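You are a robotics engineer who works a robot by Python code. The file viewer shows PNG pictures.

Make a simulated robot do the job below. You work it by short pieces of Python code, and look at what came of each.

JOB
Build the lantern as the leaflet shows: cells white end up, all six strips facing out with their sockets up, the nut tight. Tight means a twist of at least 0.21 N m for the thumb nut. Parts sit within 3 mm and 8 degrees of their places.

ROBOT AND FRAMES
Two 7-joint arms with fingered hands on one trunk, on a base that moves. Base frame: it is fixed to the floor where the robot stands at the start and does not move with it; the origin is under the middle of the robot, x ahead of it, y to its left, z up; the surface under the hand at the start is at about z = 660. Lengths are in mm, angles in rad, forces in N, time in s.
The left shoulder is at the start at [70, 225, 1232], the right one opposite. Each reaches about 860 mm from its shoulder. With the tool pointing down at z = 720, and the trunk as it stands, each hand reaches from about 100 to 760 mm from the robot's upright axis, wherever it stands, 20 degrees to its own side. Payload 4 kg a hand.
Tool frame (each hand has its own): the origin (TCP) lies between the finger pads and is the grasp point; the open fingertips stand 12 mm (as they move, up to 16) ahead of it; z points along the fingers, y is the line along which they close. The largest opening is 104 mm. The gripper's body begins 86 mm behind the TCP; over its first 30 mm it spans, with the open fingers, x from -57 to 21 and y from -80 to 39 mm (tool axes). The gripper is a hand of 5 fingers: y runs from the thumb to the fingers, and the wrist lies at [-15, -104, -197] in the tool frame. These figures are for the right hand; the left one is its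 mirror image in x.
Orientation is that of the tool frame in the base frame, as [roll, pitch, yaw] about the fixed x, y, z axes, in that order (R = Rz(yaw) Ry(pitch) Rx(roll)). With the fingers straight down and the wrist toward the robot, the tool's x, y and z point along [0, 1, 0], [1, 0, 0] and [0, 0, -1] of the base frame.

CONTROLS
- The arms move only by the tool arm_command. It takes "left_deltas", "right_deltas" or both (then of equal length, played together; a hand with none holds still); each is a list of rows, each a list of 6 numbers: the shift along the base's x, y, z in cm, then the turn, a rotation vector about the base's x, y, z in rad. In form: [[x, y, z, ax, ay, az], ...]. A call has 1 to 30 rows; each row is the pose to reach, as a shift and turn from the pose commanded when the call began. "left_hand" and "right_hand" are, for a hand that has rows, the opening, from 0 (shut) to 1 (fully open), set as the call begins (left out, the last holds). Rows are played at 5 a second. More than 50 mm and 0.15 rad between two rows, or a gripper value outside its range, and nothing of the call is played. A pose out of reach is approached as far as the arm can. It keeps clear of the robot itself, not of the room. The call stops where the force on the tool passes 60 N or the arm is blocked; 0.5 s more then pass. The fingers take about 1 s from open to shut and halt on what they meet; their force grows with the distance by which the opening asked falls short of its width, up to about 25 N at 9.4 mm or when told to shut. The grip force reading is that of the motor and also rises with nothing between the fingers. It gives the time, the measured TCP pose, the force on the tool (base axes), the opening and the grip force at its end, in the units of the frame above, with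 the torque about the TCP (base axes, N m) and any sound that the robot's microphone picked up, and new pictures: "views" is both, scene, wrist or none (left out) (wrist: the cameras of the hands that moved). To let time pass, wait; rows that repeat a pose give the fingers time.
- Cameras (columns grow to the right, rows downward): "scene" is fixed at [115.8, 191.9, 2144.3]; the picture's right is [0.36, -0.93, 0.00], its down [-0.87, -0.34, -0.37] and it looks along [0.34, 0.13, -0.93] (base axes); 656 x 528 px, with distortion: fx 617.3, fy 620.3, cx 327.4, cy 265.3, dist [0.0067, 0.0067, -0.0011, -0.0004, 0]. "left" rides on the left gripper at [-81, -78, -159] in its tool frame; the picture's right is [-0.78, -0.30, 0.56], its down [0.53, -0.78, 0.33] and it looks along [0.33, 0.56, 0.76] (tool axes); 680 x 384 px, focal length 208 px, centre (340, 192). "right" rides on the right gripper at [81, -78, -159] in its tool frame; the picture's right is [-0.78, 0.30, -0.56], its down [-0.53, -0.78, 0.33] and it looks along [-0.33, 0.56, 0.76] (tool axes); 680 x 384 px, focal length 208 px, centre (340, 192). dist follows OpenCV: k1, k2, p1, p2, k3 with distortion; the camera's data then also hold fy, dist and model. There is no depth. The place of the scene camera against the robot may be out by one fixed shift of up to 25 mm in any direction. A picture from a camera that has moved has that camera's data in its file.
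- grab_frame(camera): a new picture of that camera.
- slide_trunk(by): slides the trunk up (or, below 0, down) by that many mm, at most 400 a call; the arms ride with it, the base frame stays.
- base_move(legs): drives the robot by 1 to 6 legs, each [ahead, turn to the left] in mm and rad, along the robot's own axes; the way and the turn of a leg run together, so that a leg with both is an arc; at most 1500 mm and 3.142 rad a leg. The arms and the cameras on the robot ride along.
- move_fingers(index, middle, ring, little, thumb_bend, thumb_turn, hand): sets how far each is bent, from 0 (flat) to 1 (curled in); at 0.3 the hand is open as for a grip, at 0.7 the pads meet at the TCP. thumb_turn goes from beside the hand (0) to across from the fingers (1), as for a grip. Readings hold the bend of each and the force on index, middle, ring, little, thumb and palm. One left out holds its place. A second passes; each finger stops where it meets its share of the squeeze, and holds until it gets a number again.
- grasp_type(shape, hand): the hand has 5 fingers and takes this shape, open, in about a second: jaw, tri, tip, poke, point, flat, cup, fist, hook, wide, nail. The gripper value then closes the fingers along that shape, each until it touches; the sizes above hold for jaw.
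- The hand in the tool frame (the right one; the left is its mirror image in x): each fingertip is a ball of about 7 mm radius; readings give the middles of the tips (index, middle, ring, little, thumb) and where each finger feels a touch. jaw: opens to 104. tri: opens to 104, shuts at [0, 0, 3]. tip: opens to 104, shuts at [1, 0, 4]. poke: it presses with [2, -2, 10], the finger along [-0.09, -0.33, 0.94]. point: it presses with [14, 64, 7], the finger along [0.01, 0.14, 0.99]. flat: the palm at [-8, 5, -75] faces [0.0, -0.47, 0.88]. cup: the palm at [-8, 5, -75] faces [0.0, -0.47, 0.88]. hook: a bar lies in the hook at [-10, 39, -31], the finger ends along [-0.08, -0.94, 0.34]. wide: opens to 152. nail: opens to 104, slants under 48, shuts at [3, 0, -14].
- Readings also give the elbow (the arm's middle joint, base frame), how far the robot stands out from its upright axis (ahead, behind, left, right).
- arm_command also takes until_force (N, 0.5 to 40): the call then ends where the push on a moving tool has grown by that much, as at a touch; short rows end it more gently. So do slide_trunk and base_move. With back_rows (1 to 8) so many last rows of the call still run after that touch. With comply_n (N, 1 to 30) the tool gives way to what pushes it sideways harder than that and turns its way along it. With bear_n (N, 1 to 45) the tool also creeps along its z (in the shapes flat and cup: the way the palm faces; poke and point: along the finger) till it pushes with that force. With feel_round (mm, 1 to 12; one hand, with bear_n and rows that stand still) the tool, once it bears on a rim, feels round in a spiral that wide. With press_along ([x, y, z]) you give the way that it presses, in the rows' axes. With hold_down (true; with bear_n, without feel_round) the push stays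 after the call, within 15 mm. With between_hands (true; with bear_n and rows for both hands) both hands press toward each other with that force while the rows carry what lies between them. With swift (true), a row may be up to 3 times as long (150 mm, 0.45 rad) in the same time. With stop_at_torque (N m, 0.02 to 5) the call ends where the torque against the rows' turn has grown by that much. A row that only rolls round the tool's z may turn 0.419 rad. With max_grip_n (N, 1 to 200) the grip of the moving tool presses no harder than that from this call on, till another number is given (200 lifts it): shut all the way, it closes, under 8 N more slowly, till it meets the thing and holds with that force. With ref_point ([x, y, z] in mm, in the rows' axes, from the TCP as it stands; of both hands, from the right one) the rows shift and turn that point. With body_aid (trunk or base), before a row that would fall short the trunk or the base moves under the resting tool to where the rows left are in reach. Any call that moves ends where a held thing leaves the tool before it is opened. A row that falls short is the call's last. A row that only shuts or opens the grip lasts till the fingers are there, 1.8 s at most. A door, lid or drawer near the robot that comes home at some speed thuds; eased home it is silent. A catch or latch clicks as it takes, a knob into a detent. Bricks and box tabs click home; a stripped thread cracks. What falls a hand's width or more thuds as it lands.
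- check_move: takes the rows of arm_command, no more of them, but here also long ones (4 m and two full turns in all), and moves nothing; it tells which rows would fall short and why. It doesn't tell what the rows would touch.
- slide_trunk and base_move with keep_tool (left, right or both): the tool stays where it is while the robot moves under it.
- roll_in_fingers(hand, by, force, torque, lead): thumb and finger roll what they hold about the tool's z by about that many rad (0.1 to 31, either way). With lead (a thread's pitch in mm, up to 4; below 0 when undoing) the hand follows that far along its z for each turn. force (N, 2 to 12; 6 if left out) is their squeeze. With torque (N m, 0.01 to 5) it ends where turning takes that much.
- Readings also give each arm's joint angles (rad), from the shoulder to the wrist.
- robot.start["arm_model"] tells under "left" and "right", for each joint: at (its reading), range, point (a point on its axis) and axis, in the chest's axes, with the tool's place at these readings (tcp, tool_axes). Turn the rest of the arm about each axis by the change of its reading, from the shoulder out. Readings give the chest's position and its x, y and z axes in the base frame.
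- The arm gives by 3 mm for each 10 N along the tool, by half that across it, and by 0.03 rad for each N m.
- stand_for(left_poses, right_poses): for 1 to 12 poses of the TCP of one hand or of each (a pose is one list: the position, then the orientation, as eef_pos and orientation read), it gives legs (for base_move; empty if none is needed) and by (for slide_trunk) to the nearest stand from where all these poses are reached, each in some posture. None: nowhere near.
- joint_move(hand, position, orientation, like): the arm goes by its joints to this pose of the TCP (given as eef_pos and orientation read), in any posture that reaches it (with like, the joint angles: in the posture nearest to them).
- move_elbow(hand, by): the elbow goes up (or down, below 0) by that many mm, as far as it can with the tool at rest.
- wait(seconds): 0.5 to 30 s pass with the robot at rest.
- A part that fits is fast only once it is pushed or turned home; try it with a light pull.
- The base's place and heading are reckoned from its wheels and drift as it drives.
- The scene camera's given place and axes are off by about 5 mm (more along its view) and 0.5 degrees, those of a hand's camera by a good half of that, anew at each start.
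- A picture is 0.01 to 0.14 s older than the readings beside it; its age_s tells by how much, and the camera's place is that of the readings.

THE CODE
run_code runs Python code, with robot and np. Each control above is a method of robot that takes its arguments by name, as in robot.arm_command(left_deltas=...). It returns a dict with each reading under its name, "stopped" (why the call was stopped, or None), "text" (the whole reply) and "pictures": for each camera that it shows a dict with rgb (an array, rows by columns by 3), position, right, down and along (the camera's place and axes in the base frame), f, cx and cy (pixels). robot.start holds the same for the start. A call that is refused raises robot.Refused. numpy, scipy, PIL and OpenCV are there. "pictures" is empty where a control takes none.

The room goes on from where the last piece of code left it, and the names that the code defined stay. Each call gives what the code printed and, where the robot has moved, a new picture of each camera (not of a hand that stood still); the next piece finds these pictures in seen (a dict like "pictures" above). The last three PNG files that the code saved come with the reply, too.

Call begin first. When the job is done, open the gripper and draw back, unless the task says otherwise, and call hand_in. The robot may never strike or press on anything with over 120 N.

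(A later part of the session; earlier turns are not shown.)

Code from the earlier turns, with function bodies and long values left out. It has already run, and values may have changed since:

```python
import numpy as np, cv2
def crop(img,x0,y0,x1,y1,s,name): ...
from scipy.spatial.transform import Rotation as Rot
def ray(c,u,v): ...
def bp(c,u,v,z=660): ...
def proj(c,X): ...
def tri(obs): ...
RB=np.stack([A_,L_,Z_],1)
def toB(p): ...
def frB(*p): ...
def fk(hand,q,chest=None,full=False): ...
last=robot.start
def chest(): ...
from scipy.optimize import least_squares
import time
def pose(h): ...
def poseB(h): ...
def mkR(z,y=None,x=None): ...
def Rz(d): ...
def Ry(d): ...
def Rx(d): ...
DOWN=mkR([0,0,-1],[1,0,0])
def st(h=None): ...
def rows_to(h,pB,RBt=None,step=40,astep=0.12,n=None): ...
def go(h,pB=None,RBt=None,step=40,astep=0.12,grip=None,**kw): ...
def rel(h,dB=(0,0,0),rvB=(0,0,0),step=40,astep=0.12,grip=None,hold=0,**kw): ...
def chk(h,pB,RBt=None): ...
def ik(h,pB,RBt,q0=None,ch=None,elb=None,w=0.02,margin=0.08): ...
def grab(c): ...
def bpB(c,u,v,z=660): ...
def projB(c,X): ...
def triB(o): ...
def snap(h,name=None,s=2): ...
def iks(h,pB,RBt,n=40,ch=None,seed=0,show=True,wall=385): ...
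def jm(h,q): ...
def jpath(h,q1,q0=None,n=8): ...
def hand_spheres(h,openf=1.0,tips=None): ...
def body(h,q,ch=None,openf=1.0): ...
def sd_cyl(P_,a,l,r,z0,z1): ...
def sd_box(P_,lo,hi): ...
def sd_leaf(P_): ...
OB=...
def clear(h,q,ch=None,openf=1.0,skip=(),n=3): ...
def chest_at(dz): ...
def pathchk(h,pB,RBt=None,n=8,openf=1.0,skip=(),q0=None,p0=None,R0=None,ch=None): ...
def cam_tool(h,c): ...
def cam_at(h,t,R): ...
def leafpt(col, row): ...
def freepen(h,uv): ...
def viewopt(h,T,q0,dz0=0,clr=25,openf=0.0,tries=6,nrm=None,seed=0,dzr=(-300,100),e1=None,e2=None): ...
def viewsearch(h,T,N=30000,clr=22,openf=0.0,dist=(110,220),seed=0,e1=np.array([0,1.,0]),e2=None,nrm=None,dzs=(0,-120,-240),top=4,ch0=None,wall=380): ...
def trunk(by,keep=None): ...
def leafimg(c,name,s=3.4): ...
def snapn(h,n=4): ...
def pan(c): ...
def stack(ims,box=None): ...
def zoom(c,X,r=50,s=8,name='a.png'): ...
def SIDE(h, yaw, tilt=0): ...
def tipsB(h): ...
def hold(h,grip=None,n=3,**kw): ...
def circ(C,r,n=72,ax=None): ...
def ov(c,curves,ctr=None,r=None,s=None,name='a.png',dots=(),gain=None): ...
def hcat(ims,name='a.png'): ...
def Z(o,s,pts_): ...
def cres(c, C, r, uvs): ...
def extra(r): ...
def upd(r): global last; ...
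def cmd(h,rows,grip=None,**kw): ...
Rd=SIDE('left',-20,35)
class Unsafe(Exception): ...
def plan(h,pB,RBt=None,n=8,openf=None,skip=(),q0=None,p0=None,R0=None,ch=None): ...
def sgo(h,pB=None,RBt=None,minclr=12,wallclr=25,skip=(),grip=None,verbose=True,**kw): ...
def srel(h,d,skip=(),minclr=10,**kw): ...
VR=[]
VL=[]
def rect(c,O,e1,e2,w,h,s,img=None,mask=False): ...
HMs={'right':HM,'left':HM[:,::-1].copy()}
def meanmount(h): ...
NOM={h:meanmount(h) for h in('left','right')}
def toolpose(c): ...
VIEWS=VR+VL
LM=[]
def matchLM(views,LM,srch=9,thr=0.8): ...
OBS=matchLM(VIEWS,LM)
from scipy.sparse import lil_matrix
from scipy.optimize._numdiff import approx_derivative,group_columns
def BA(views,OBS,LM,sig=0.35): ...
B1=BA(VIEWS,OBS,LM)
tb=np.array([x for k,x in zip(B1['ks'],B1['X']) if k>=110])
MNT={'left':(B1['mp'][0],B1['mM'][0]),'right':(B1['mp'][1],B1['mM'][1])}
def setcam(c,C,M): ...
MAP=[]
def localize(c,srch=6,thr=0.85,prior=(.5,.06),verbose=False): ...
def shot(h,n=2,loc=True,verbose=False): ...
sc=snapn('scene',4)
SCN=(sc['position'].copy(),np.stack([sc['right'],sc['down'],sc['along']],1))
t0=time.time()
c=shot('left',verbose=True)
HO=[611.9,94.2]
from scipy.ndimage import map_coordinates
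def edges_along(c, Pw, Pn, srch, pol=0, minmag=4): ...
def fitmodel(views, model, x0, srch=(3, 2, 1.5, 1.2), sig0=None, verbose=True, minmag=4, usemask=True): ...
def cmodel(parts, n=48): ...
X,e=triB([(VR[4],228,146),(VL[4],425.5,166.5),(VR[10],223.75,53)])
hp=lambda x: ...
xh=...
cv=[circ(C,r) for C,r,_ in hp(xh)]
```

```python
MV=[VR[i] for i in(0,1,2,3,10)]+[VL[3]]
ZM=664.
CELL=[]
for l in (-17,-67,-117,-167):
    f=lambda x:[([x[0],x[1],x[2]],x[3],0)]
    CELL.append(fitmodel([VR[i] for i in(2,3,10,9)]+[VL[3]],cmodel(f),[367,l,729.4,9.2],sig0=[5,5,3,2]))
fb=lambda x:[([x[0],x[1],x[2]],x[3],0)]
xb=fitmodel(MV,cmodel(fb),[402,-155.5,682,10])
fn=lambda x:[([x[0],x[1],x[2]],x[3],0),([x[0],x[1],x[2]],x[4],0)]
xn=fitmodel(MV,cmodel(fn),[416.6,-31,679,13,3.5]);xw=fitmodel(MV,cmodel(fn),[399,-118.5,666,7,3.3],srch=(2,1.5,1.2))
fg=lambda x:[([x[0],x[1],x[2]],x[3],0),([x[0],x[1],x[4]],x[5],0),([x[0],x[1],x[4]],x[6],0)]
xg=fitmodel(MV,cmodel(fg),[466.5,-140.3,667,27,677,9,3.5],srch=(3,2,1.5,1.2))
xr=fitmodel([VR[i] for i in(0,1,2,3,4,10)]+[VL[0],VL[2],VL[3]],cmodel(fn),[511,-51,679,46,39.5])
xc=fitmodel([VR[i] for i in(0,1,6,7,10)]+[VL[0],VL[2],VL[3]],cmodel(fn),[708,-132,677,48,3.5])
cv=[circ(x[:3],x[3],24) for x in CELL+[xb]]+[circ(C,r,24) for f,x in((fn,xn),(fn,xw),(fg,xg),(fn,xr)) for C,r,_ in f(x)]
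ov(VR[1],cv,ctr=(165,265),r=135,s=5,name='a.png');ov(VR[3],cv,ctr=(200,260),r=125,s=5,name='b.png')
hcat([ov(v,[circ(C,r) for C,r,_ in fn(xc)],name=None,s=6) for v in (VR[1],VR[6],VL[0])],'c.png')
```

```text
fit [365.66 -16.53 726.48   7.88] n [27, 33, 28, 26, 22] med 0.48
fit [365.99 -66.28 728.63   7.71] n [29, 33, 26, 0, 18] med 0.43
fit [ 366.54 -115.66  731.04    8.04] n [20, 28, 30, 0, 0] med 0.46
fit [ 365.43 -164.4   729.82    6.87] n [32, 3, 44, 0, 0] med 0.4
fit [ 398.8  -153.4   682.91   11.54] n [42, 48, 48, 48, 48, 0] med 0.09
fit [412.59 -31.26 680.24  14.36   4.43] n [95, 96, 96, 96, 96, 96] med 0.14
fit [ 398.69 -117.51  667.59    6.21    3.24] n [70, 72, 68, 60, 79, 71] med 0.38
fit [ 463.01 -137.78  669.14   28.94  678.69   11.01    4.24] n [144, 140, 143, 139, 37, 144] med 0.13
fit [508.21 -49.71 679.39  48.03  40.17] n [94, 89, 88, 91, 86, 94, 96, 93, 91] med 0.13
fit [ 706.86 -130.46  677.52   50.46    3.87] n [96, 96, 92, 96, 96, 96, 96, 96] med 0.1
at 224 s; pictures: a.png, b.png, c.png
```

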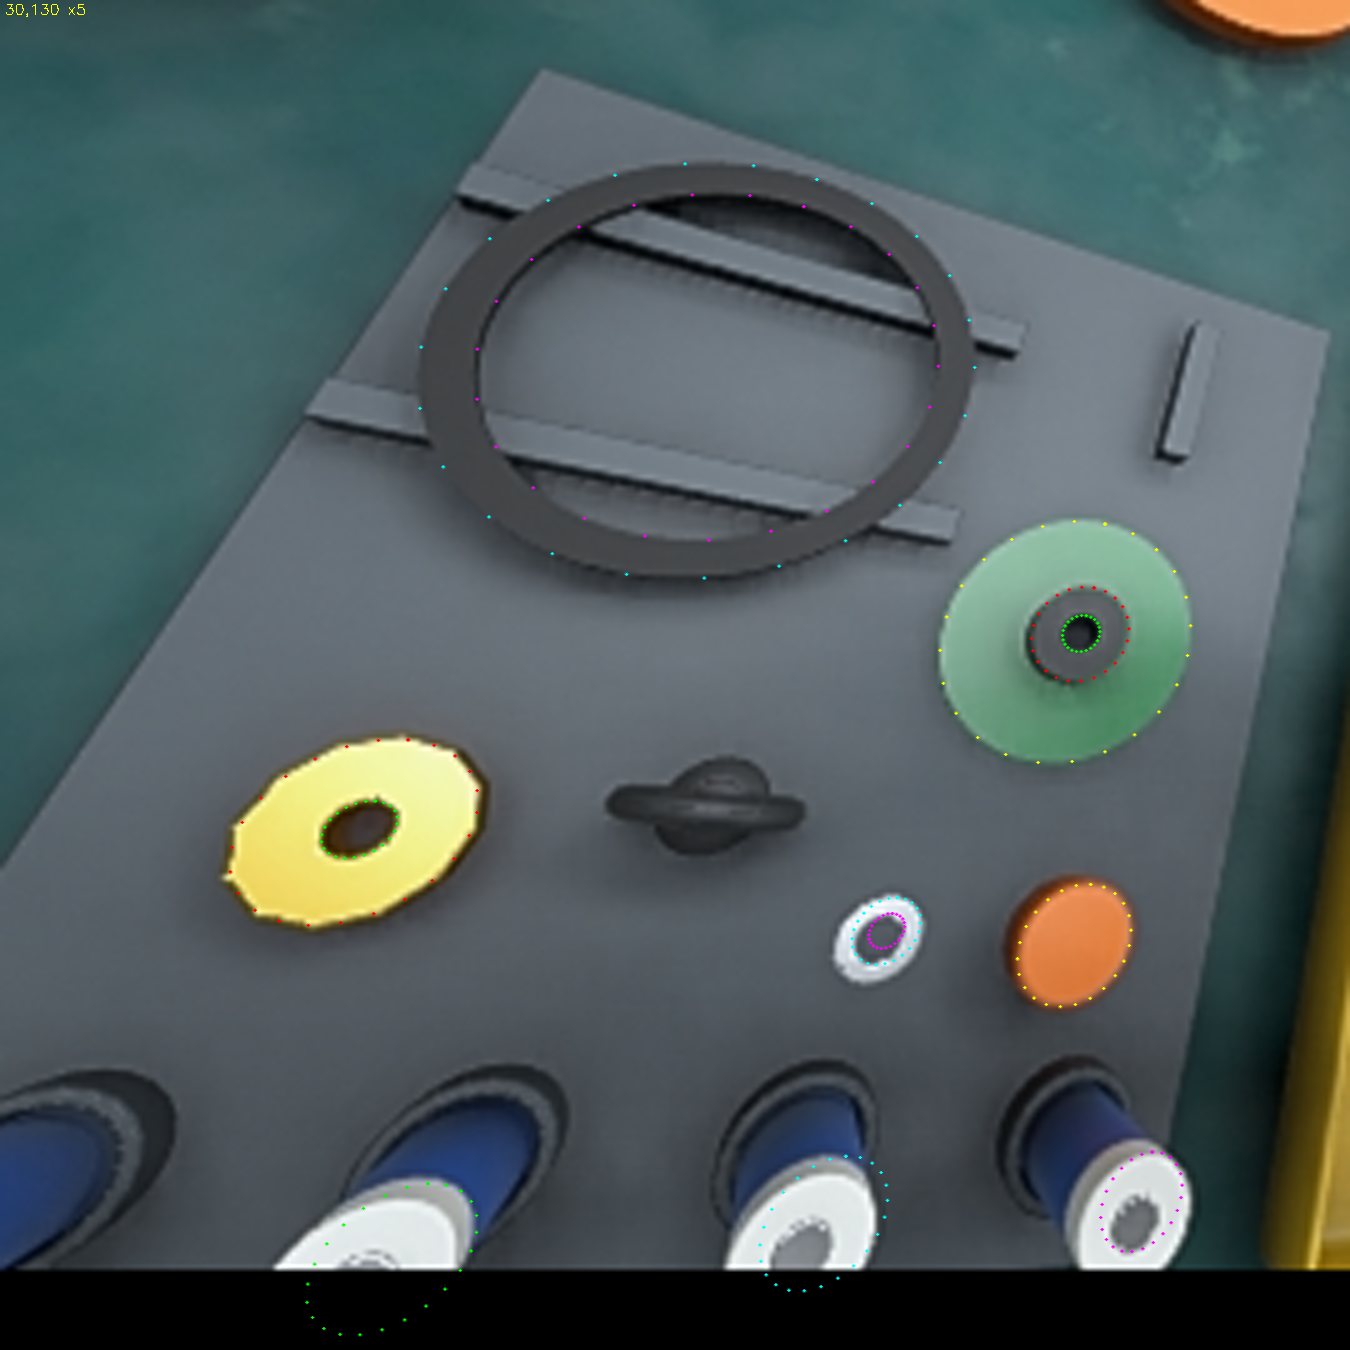

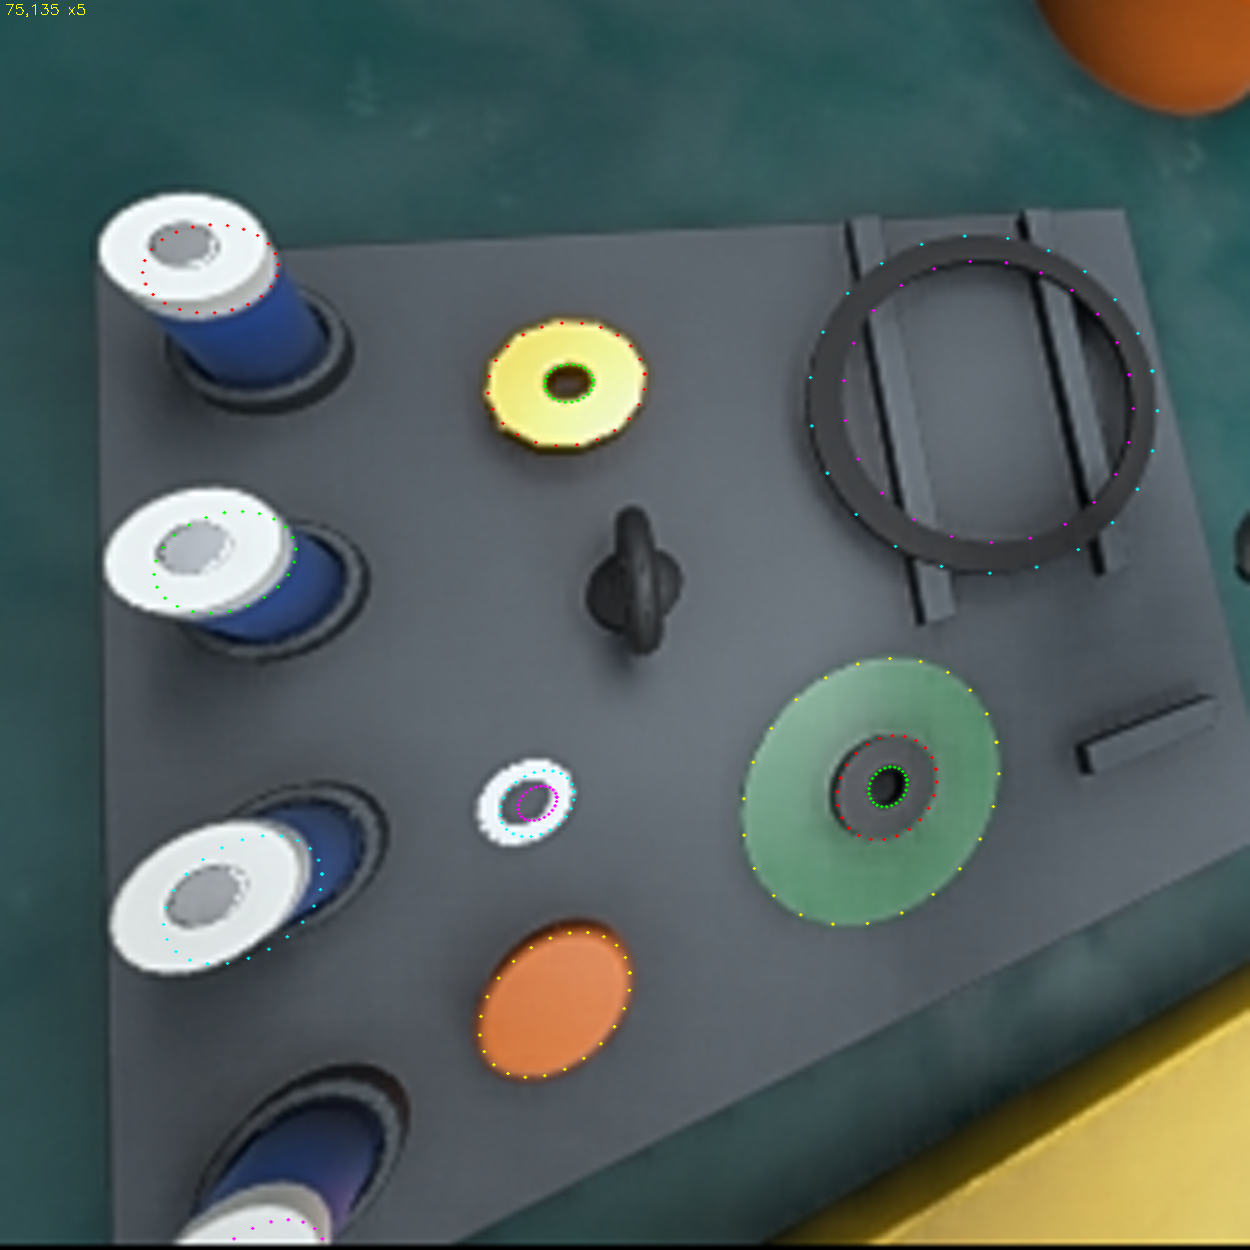

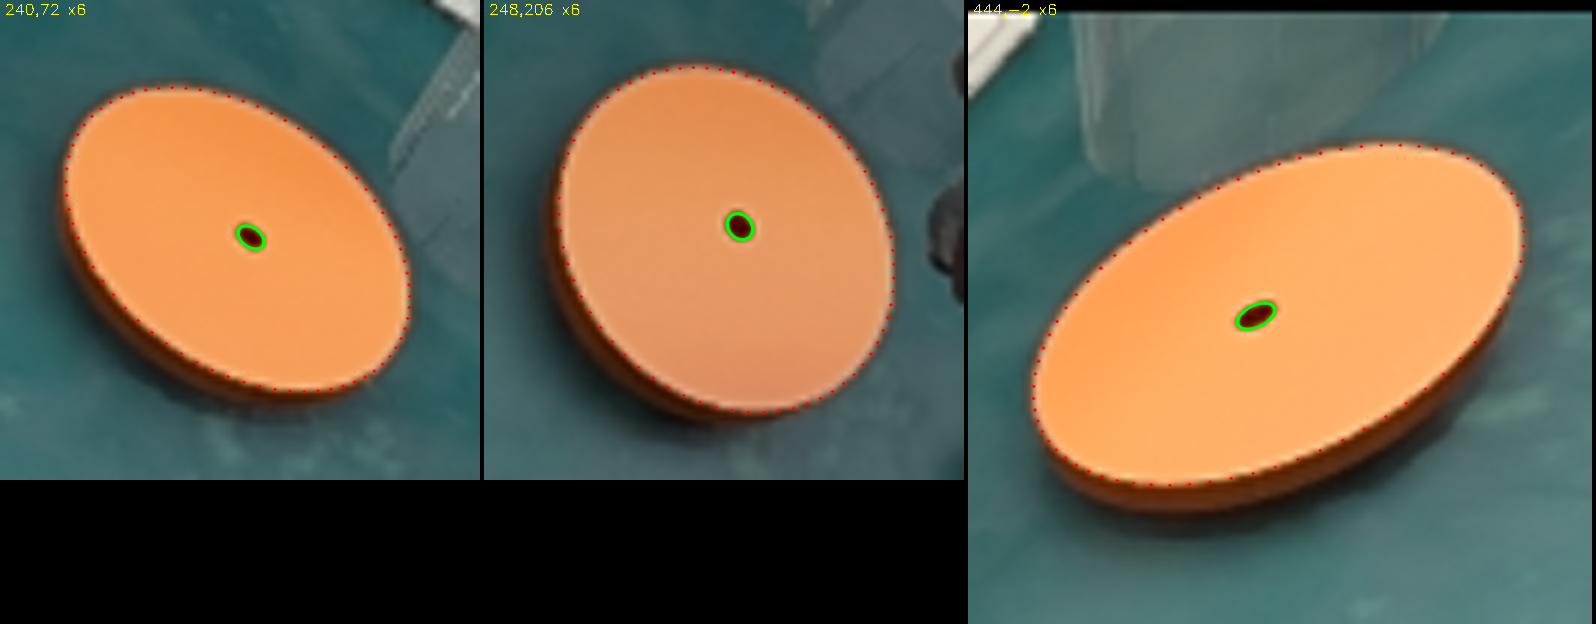

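```python
CELL=[]
for i in range(4):
    X=bpB(VR[3],*[(111.8,184),(114,244.4),(116,314)][i],731.5) if i<3 else bpB(VR[1],30+1135/5,130+1222/5,731.5)
    CELL.append(fitmodel([VR[i] for i in(1,2,3,10,9)]+[VL[3]],cmodel(lambda x:[([x[0],x[1],x[2]],x[3],-1),([x[0],x[1],x[2]],x[3],0)]),[X[0],X[1],730.5,9.2],sig0=[5,5,3,2],srch=(2,1.5,1.2)))
X=bpB(VR[3],75+526/5,135+802/5,667);xw=fitmodel(MV,cmodel(fn),[X[0],X[1],667,8,4],srch=(1.5,1.2,1.2))
OB['housing']=lambda P_:sd_cyl(P_,607.3,98.4,50,660,743)
upd(robot.move_elbow(hand='left',by=-40));sgo('left',[700,285,960],Rd)
def shape(h,s): return upd(robot.grasp_type(shape=s,hand=h))
Rh=Rz(40)@DOWN
sgo('right',[607.3,98.4,860],Rh);shape('right','wide');st('right');print(last['right_fingertips'])
```

```text
fit [363.35 -13.9  729.92   9.36] n [0, 71, 71, 71, 70, 53] med 0.1
fit [363.1  -63.97 730.01   9.37] n [18, 74, 72, 71, 0, 58] med 0.11
fit [ 362.76 -113.88  729.83    9.35] n [27, 79, 72, 70, 0, 0] med 0.1
fit [ 362.5  -164.01  729.71    9.35] n [42, 72, 11, 71, 0, 0] med 0.12
fit [ 397.   -116.75  667.24    7.89    4.36] n [96, 96, 96, 96, 95, 96] med 0.15
  >> left hand out of reach, approached as far as the arm can: row 1
left [700.1 285.9 961.1] elb [238. 234. 900.] [(93, 'rod', 6), (101, 'wall', 41)]
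right [606.9  98.9 858.9] elb [ 470. -275. 1138.] [(79, 'core', 23), (105, 'housing', 13)]
right B [606.88  99.44 858.7 ] z [0.003, 0.005, -1.0] y [0.765, 0.644, 0.006] F [-0.28 -0.42  0.5 ] T [0.0, 0.01, 0.05] gap 148.1 gf 0.1 ff [0.0, 0.1, 0.0, 0.1, 0.0, 0.0] elb [ 470.36 -274.56 1137.6 ] q [1.34, 0.09, -1.78, 1.47, 0.81, -0.88, 0.98]
[[6.2, 82.2, -14.7], [-11.8, 79.9, -11.2], [-28.5, 81.1, -15.4], [-49.2, 73.0, -32.0], [-0.9, -81.6, -12.5]]
at 231 s; pictures: scene, right, left
```

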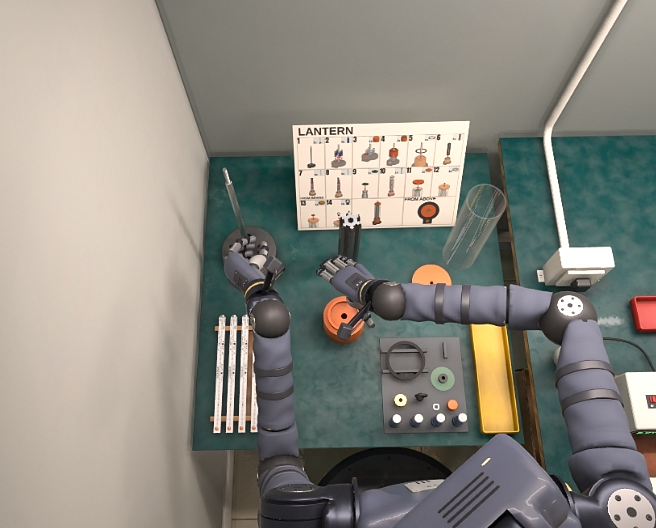

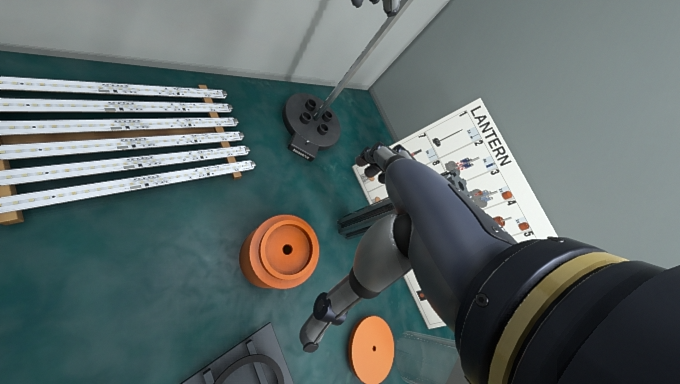

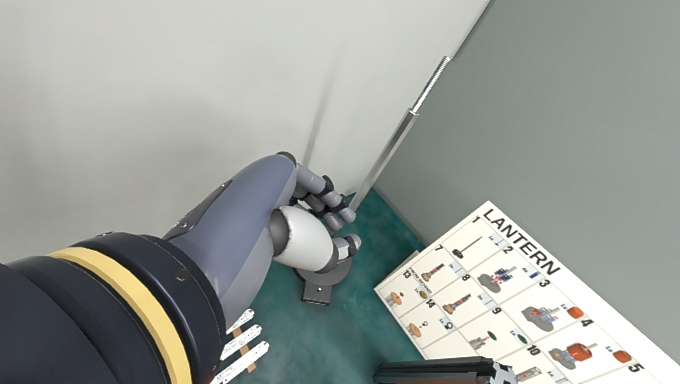

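```python
Hc=np.array([607.3,98.4,714.])
sgo('right',Hc+3*Rh[:,0]+[0,0,50],Rh,skip=['housing']);sgo('right',Hc+3*Rh[:,0],Rh,skip=['housing'],step=12,until_force=4)
hold('right',0.0,8,max_grip_n=16);st('right');print(last['right_fingertips'],last.get('right_touch'))
rel('right',[0,0,15],step=5,hold=3);st('right')
c=shot('right',verbose=True)
```

```text
right [604.6 101.2 763.5] elb [ 449. -249. 1081.] [(58, 'core', 23), (93, 'table', 13)]
right [607.1  98.9 715.3] elb [ 437. -239. 1055.] [(43, 'table', 13), (56, 'core', 23)]
right B [607.75 100.49 716.2 ] z [-0.001, 0.003, -1.0] y [0.766, 0.643, 0.002] F [0.3  0.74 3.4 ] T [-0.06, 0.07, 0.0] gap 102.5 gf 5.1 ff [6.0, 0.9, 0.0, 0.0, 5.9, 0.1] elb [ 436.74 -235.17 1057.5 ] q [1.08, -0.02, -1.88, 1.1, 0.63, -0.63, 0.97]
[[5.8, 59.3, 1.9], [-11.2, 52.5, 4.0], [-27.3, 52.4, -0.2], [-42.9, 51.2, -15.5], [-0.8, -61.1, 0.3]] [[5.4, 45.8, -14.8], [-8.9, 46.9, 3.6], None, None, [1.3, -50.9, -15.5]]
right B [606.85  99.88 729.8 ] z [0.001, 0.005, -1.0] y [0.766, 0.643, 0.004] F [ 0.18 -0.61 -1.2 ] T [-0.04, -0.01, -0.01] gap 102.3 gf 4.7 ff [3.4, 0.8, 0.1, 0.0, 4.3, 0.1] elb [ 439.63 -241.01 1065.8 ] q [1.1, -0.0, -1.86, 1.15, 0.64, -0.66, 0.97]
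loc n 15 med 0.07 shift [ 0.45 -0.4   0.9  -0.   -0.06  0.01]
at 240 s; pictures: scene, right
```

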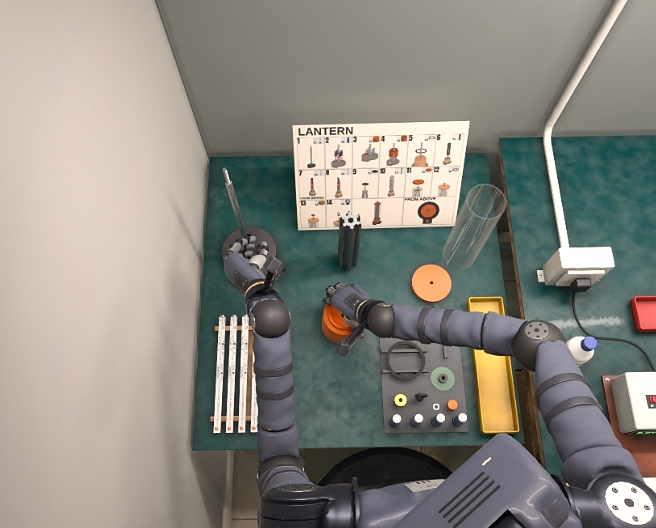

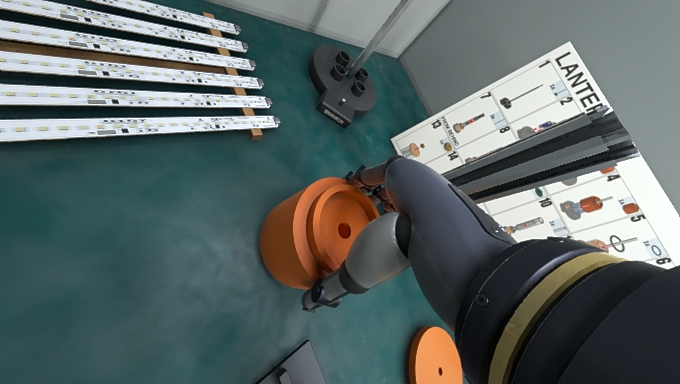

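```python
def cmodel3(parts,n=48):
    # rigid body with axis: x[:3] origin, x[3:5] tilt (deg about A, L); parts: (h,r,side)
    def m(x,c):
        R=Rot.from_rotvec(np.radians([x[3],x[4],0])).as_matrix();t=np.linspace(0,2*np.pi,n,endpoint=False);cp=R.T@(toB(c['position'])-x[:3]);Pw=[];Pn=[];V=[]
        for h,r,side in parts:
            u=np.c_[np.cos(t),np.sin(t),0*t];P_=r*u+[0,0,h];Pw.append(P_);Pn.append(r*np.c_[np.cos(t+.01),np.sin(t+.01),0*t]+[0,0,h])
            d=cp-P_;d[:,2]=0;f=(d*u).sum(1)/np.linalg.norm(d,axis=1);V.append(np.ones(n,bool) if side==0 else f*side>0.15)
        return np.vstack(Pw)@R.T+x[:3],np.vstack(Pn)@R.T+x[:3],np.concatenate(V)
    return m
def mcurves(m,x,c): P_,_,V=m(np.array(x,float),c);return [P_[V]]
HOUS=cmodel3([(0,50,1),(71.4,50,1),(82.7,39.5,0),(82.7,33.9,0),(71.8,7.3,0)])
upd(robot.wait(seconds=1));c=shot('right');st('right')
x=fitmodel([c],HOUS,[607.3,98.4,673,0,0],sig0=[5,5,5,4,4],srch=(4,3,2,1.5))
ov(c,mcurves(HOUS,x,c),s=5);
```

```text
right B [606.8  100.01 729.6 ] z [0.001, 0.005, -1.0] y [0.766, 0.643, 0.004] F [ 0.38  0.39 -1.4 ] T [-0.0, -0.01, -0.01] gap 99.5 gf 13.4 ff [7.6, 5.4, 0.0, 0.0, 12.8, 0.1] elb [ 439.63 -241.01 1065.8 ] q [1.1, -0.0, -1.86, 1.15, 0.64, -0.66, 0.97]
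fit [603.96 103.74 670.98   3.31   2.86] n [46] med 0.09
at 241 s; pictures: scene, a.png
```

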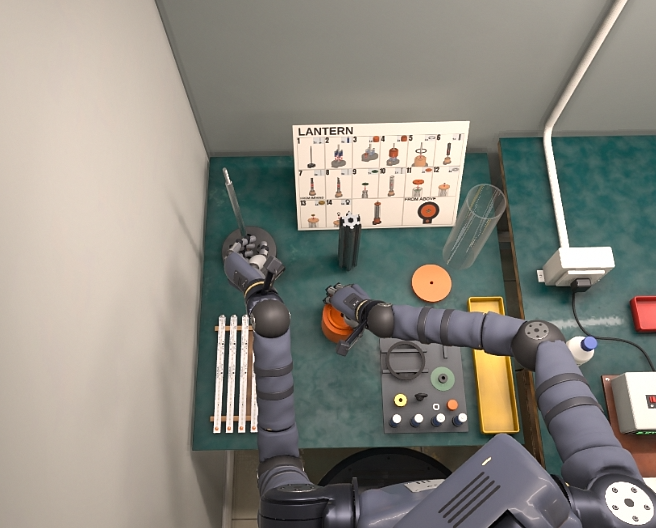

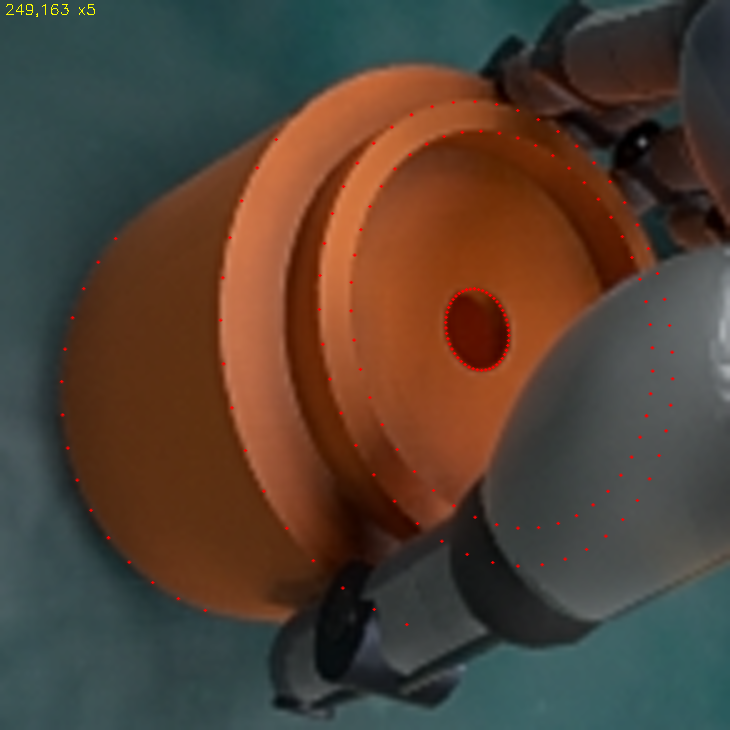

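```python
OB.pop('housing')
srel('right',[0,0,12],step=6);sgo('right',[420,128,742],None,step=20)
sgo('right',[420,128,724],None,step=8)
r=rel('right',[0,0,-16],step=1.5,until_force=3);st('right')
```

```text
right [422.5 129.1 741.8] elb [ 415. -242. 1019.] [(69, 'table', 13), (76, 'strips', 6)]
right [419.8 129.8 738.5] elb [ 413. -243. 1020.] [(69, 'table', 13), (74, 'strips', 6)]
  >> stopped in row 3 (right hand): the force on the tool changed by as much as was asked; the commanded pose now lies on the row's line, as far along as the tool got
right B [420.98 131.5  741.2 ] z [-0.01, -0.005, -1.0] y [0.765, 0.644, -0.011] F [0.8 0.1 5.7] T [-0.13, 0.12, -0.02] gap 91.9 gf 15.6 ff [6.2, 5.1, 0.1, 0.1, 14.3, 0.0] elb [ 411.88 -241.15 1016.1 ] q [0.94, -0.0, -1.9, 1.64, 0.27, -1.13, 1.34]
at 246 s; pictures: scene, right
```

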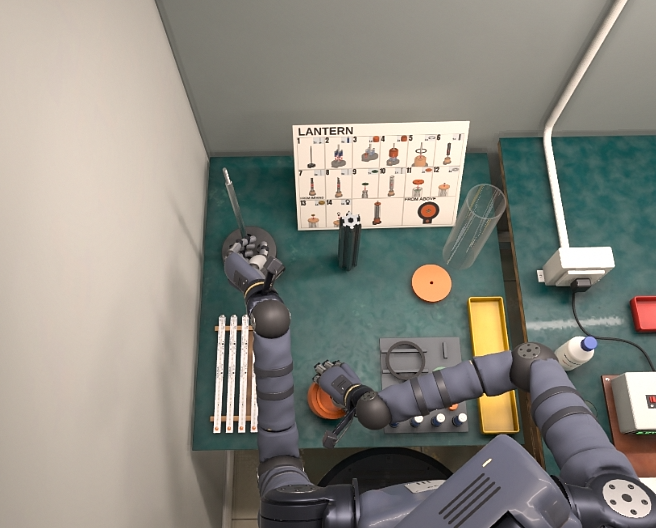

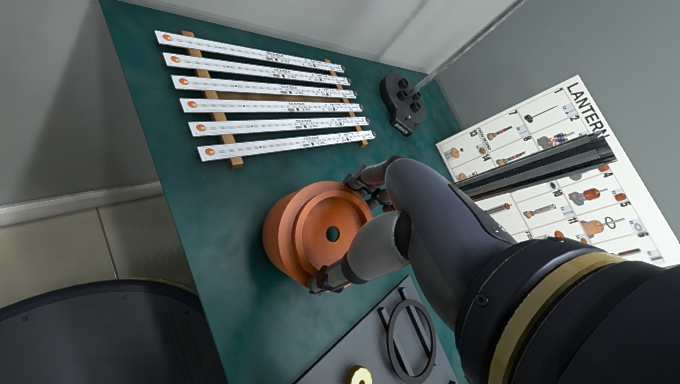

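```python
c=shot('right',verbose=True);print(last['right_fingertips'],last.get('right_touch'));print(tipsB('right'))
X=bpB(c,333,233,731.5);print(X)
x=fitmodel([c],HOUS,[X[0],X[1],660,0,0],sig0=[8,8,8,10,10],srch=(5,4,3,2,1.5),usemask=False)
ov(c,mcurves(HOUS,x,c),s=6,dots=[tipsB('right')],gain=0.7);
sc=shot('scene');zoom(sc,(335,400),45,8,'b.png');
```

```text
loc n 20 med 0.05 shift [ 0.    0.03 -0.32 -0.01  0.04  0.01]
[[5.7, 50.6, 4.7], [-10.4, 50.8, 3.6], [-26.4, 45.6, -0.5], [-42.6, 47.7, -14.0], [-1.9, -48.1, 3.9]] [[5.9, 46.4, 5.6], [-8.9, 45.1, 4.7], None, None, [-1.6, -43.6, 5.3]]
[[455.94 168.44 735.98]
 [466.48 156.27 737.03]
 [472.86 140.7  741.14]
 [485.04 129.73 754.57]
 [385.38  99.03 737.8 ]]
[421.27 130.2  731.5 ]
fit [425.05 141.16 670.44   8.95  -8.23] n [138] med 0.09
b.png origin 290 355 scale 8
at 246 s; pictures: a.png, b.png
```

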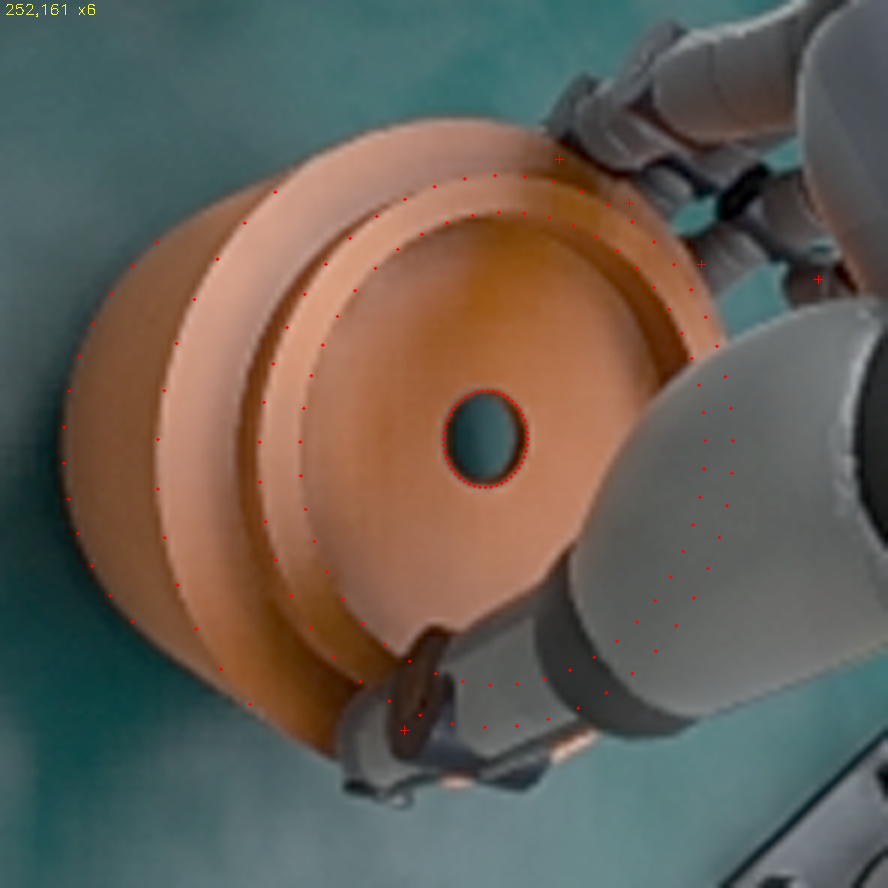

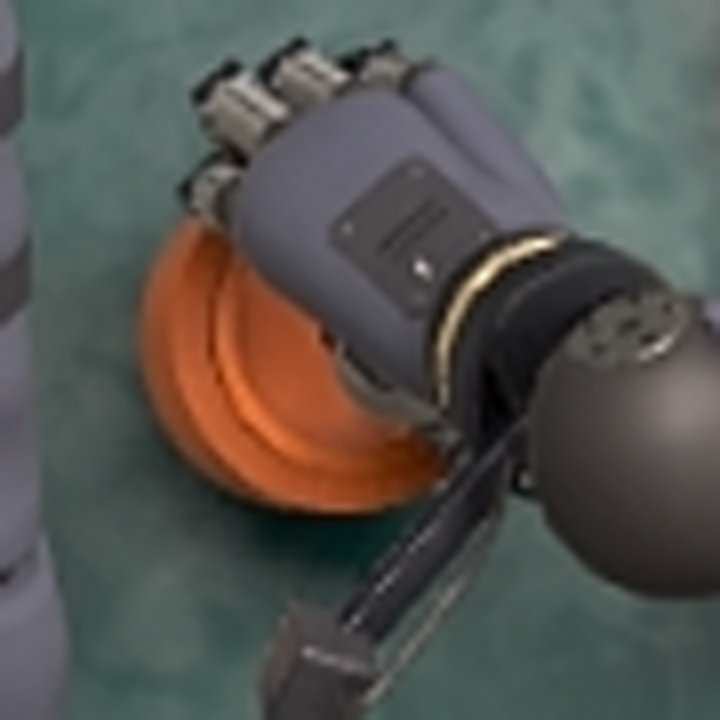

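```python
for g in (0.62,0.66,0.70,0.8):
    hold('right',g,3);print(last['right_finger_gap'],last['right_finger forces'],last['right_ft_force'])
srel('right',[0,0,70],step=20)
c=shot('right',verbose=True)
x=fitmodel([c],HOUS,[424,139,659.7,0,0],sig0=[8,8,1,3,3],srch=(5,4,3,2,1.5),usemask=False)
ov(c,mcurves(HOUS,x,c),s=6);HX=x.copy()
```

```text
92.2 [0.8, 0.4, 0.1, 0.1, 1.1, 0.1] [-0.4, 0.3, 0.1]
91.3 [0.9, 0.0, 0.0, 0.0, 1.9, 0.0] [0.0, 0.2, 1.6]
107.7 [0.0, 0.0, 0.1, 0.1, 0.0, 0.0] [-0.1, -0.4, 0.6]
122.0 [0.0, 0.1, 0.0, 0.1, 0.0, 0.1] [-0.7, 0.4, 0.5]
loc n 18 med 0.07 shift [ 0.13  0.41 -0.38  0.07  0.06  0.02]
fit [422.62 138.89 660.11  -0.09   0.12] n [167] med 0.13
at 257 s; pictures: scene, right, a.png
```

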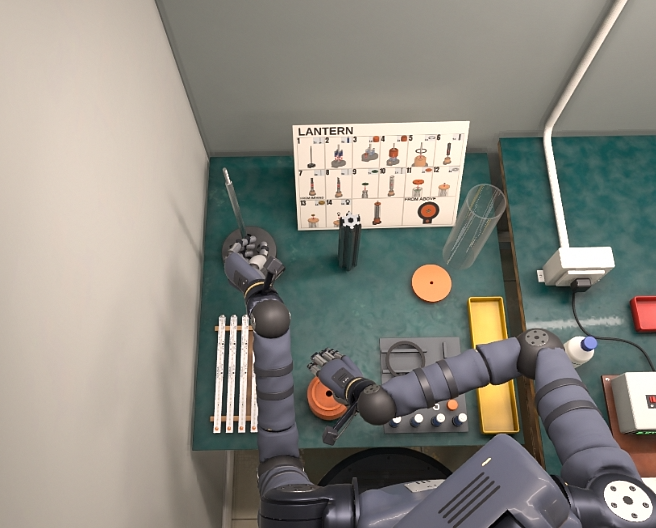

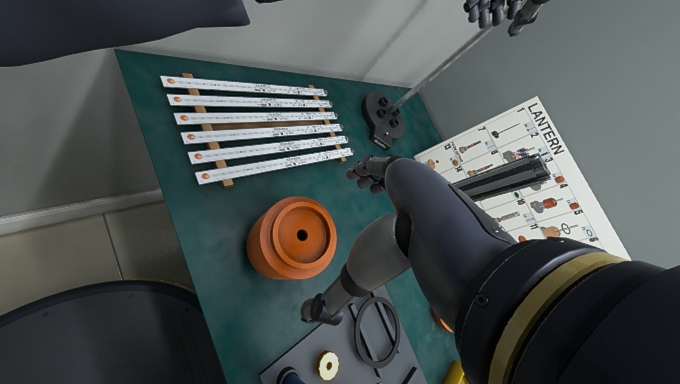

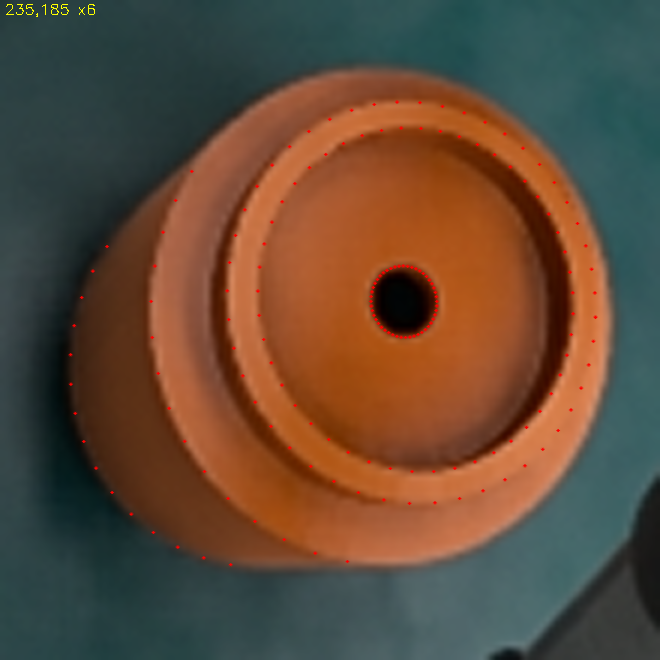

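```python
OB['housing']=lambda P_:sd_cyl(P_,HX[0],HX[1],50,660,743)
srel('right',[30,-20,30]);shape('right','jaw');hold('right',0.1,4)
VB=[]
for p,yaw,pit in [([560,170,780],45,0),([660,160,780],35,-10),([690,200,770],30,-15),([640,130,760],50,-25)]:
    try: sgo('right',p,Rz(yaw)@Ry(pit)@DOWN,minclr=20);VB.append(shot('right',3))
    except Unsafe as e:print(e)
hcat([ov(c,[circ([808,337,680],70)],name=None,s=5,r=70,gain=0.6) for c in VB[-2:]])
```

```text
right [560.2 170.1 780.8] elb [ 428. -207. 1048.] [(80, 'housing', 34), (101, 'strips', 6)]
right [660.3 162.3 779.9] elb [ 425. -195. 1044.] [(57, 'core', 23), (109, 'table', 34)]
  >> right hand out of reach, approached as far as the arm can: row 2 (row 2: the arm would meet the robot's body; short by 12.0 mm and 0.035 rad)
right [682.1 188.7 771.4] elb [ 406. -146. 1040.] [(61, 'core', 23), (98, 'strips', 34)]
short or leant
right [640.5 130.3 761.7] elb [ 403. -274. 1005.] [(64, 'core', 23), (85, 'table', 34)]
at 266 s; pictures: scene, right, a.png
```

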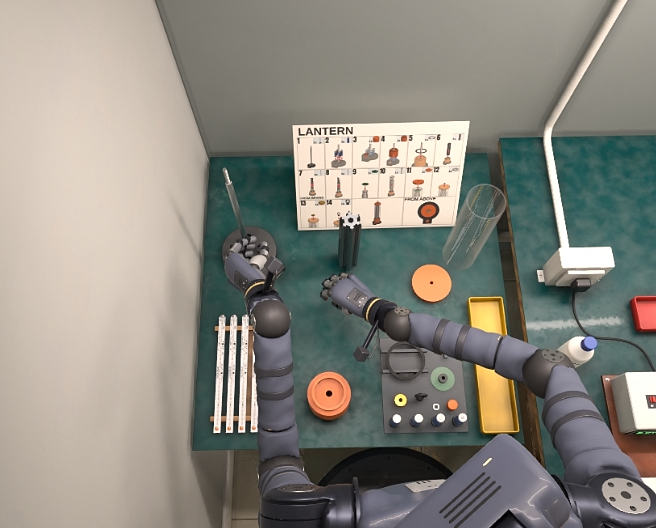

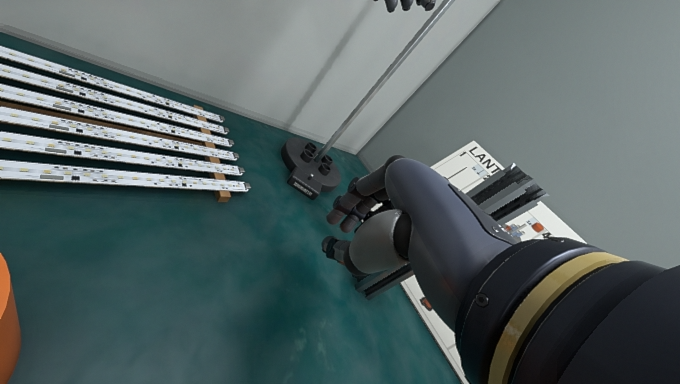

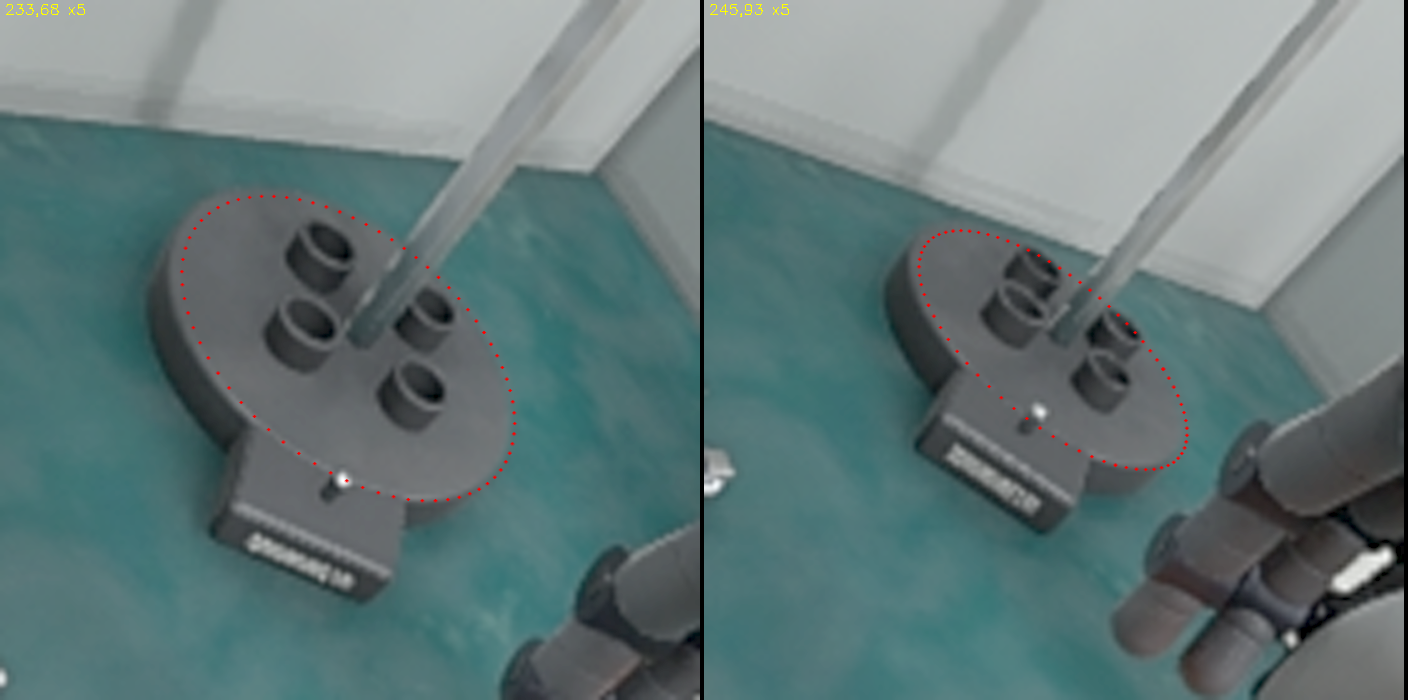

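```python
pin,e=triB([(VB[1],233+343/5,68+480/5),(VB[2],245+(1039-704)/5,93+411/5)]);print(pin,e)
sk=[triB([(VB[1],233+a/5,68+b/5),(VB[2],245+(c_-704)/5,93+d/5)])[0] for (a,b),(c_,d) in zip([(326,245),(309,320),(419,383),(430,310)],[(1036,263),(1021,301),(1105,372),(1118,327)])];print(np.array(sk))
BV=VB+[VL[5],VL[6],VR[5],VR[7]]
def bparts(x):
    o=[([x[0],x[1],x[3]],x[4],0)]
    for k in range(4):
        t=np.radians(x[2]+45+90*k);C=[x[0]+x[5]*np.cos(t),x[1]+x[5]*np.sin(t),x[6]];o+=[(C,x[7],0)]
    return o
C0=np.array([bpB(VB[1],233+a/5,68+b/5,694) for a,b in [(326,245),(309,320),(419,383),(430,310)]]);print(C0,C0.mean(0))
m=C0.mean(0);ang=np.degrees(np.arctan2(*(bpB(VB[1],233+343/5,68+480/5,692)-m)[1::-1]));print(ang)
xB=fitmodel(BV,cmodel(bparts),[m[0],m[1],ang,680,72,30,694,10],srch=(2,1.5,1.2,1))
hcat([ov(c,[circ(C,r,36) for C,r,_ in bparts(xB)],name=None,s=5,r=60,gain=0.6) for c in (VB[1],VL[6])])
```

```text
[748.57 277.36 693.62] [array([-0.1, -0. ]), array([0.1, 0. ])]
[[799.85 369.76 695.62]
 [770.07 336.27 697.27]
 [807.85 309.64 691.97]
 [832.03 338.28 695.91]]
[[802.63 371.06 694.  ]
 [773.72 338.65 694.  ]
 [806.25 308.23 694.  ]
 [835.42 339.58 694.  ]] [804.51 339.38 694.  ]
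-131.49163387071775
fit [ 805.33  338.9  -132.34  680.4    71.21   31.98  695.46    9.15] n [225, 239, 229, 238, 238, 237, 232] med 0.17
at 266 s; pictures: a.png
```

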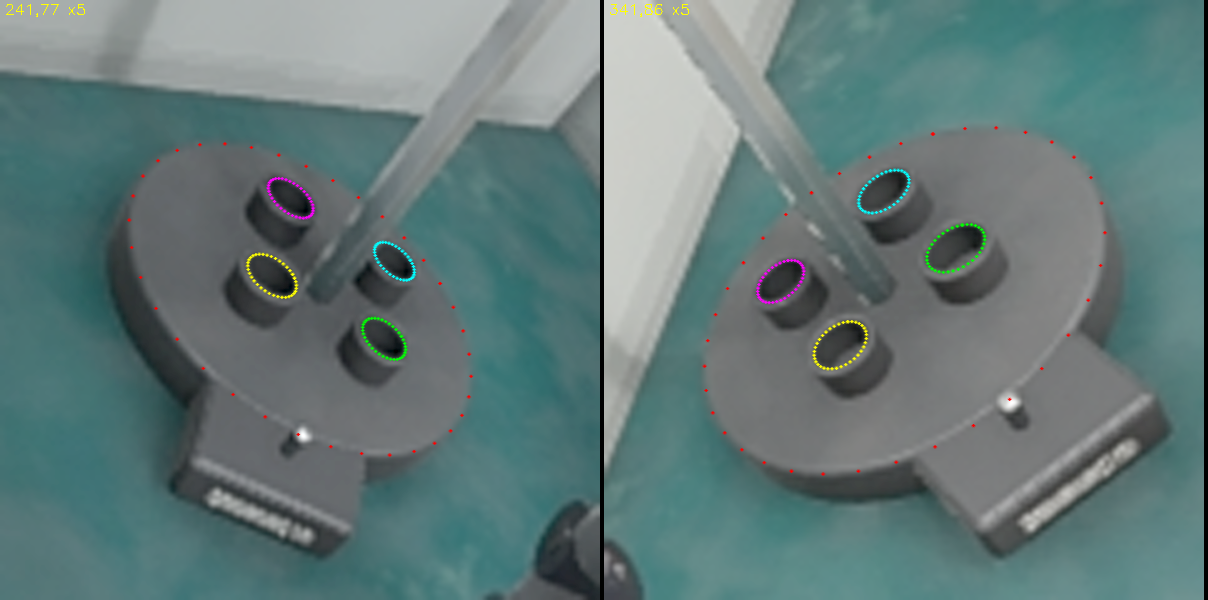

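```python
sgo('right',[640,20,860],Rz(55)@Ry(-25)@DOWN);sgo('right',[620,-110,900],Rz(55)@Ry(-25)@DOWN)
for s in ['tri','nail','tip']:
    shape('left',s);print(s,last['left_finger_gap'],last['left_fingertips'])
    for g in (0.3,0.0):
        hold('left',g,4);print('  ',g,last['left_finger_gap'],last['left_fingertips'],last['left_bend'])
c=shot('right');zoom(c,poseB('left')[0],60,7,'a.png');
```

```text
right [640.4  22.1 861.1] elb [ 430. -398. 1106.] [(86, 'core', 23), (131, 'bottle', 57)]
right [ 620.6 -111.4  897.8] elb [ 376. -501. 1169.] [(99, 'tube', 23), (124, 'bottle', 63)]
tri 96.7 [[-8.5, 58.1, 3.0], [9.1, 55.9, 4.9], [24.2, -7.3, -50.6], [36.3, -10.5, -56.8], [0.1, -59.2, 2.1]]
   0.3 31.0 [[-8.8, 22.2, 4.6], [8.9, 22.8, 4.1], [24.9, -7.1, -54.7], [36.4, -8.3, -62.3], [0.0, -24.4, 3.6]] [0.58, 0.58, 0.95, 0.96, 0.58, 1.0]
   0.0 0.0 [[-9.5, 1.5, 2.6], [9.1, 1.5, 2.0], [25.1, -7.6, -61.6], [36.4, -8.7, -68.1], [0.0, 0.0, 1.4]] [0.71, 0.72, 1.0, 1.0, 0.74, 1.0]
nail 97.0 [[-0.9, 56.2, 2.8], [9.2, -5.6, -44.7], [23.7, -8.1, -58.9], [36.1, -8.4, -63.6], [-0.9, -51.9, 3.9]]
   0.3 32.2 [[-2.1, 22.6, -14.3], [8.2, -3.9, -47.2], [24.2, -7.3, -55.0], [36.5, -7.9, -62.2], [-2.0, -23.5, -14.8]] [0.7, 0.93, 0.95, 0.96, 0.5, 1.0]
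   0.0 0.0 [[-3.1, 2.5, -14.1], [8.0, -3.6, -53.1], [25.1, -7.1, -60.6], [35.9, -7.2, -66.6], [-1.4, -6.8, -15.3]] [0.77, 0.97, 0.99, 1.0, 0.51, 1.0]
tip 94.7 [[0.6, 52.0, 4.2], [9.7, -3.9, -48.1], [25.0, -6.7, -59.0], [35.7, -7.5, -65.6], [-1.3, -55.8, 2.8]]
   0.3 30.0 [[-0.4, 22.5, 4.3], [9.5, -4.5, -46.4], [24.5, -6.9, -55.8], [37.3, -7.9, -62.4], [-0.5, -24.0, 3.5]] [0.57, 0.93, 0.95, 0.96, 0.59, 1.0]
   0.0 0.0 [[-1.4, 3.4, 3.1], [9.4, -4.5, -55.3], [25.6, -5.7, -62.7], [35.4, -6.7, -69.6], [4.7, -2.0, 2.7]] [0.71, 0.99, 1.0, 1.0, 0.7, 1.0]
a.png origin 241 -15 scale 7
at 286 s; pictures: scene, right, left, a.png
```

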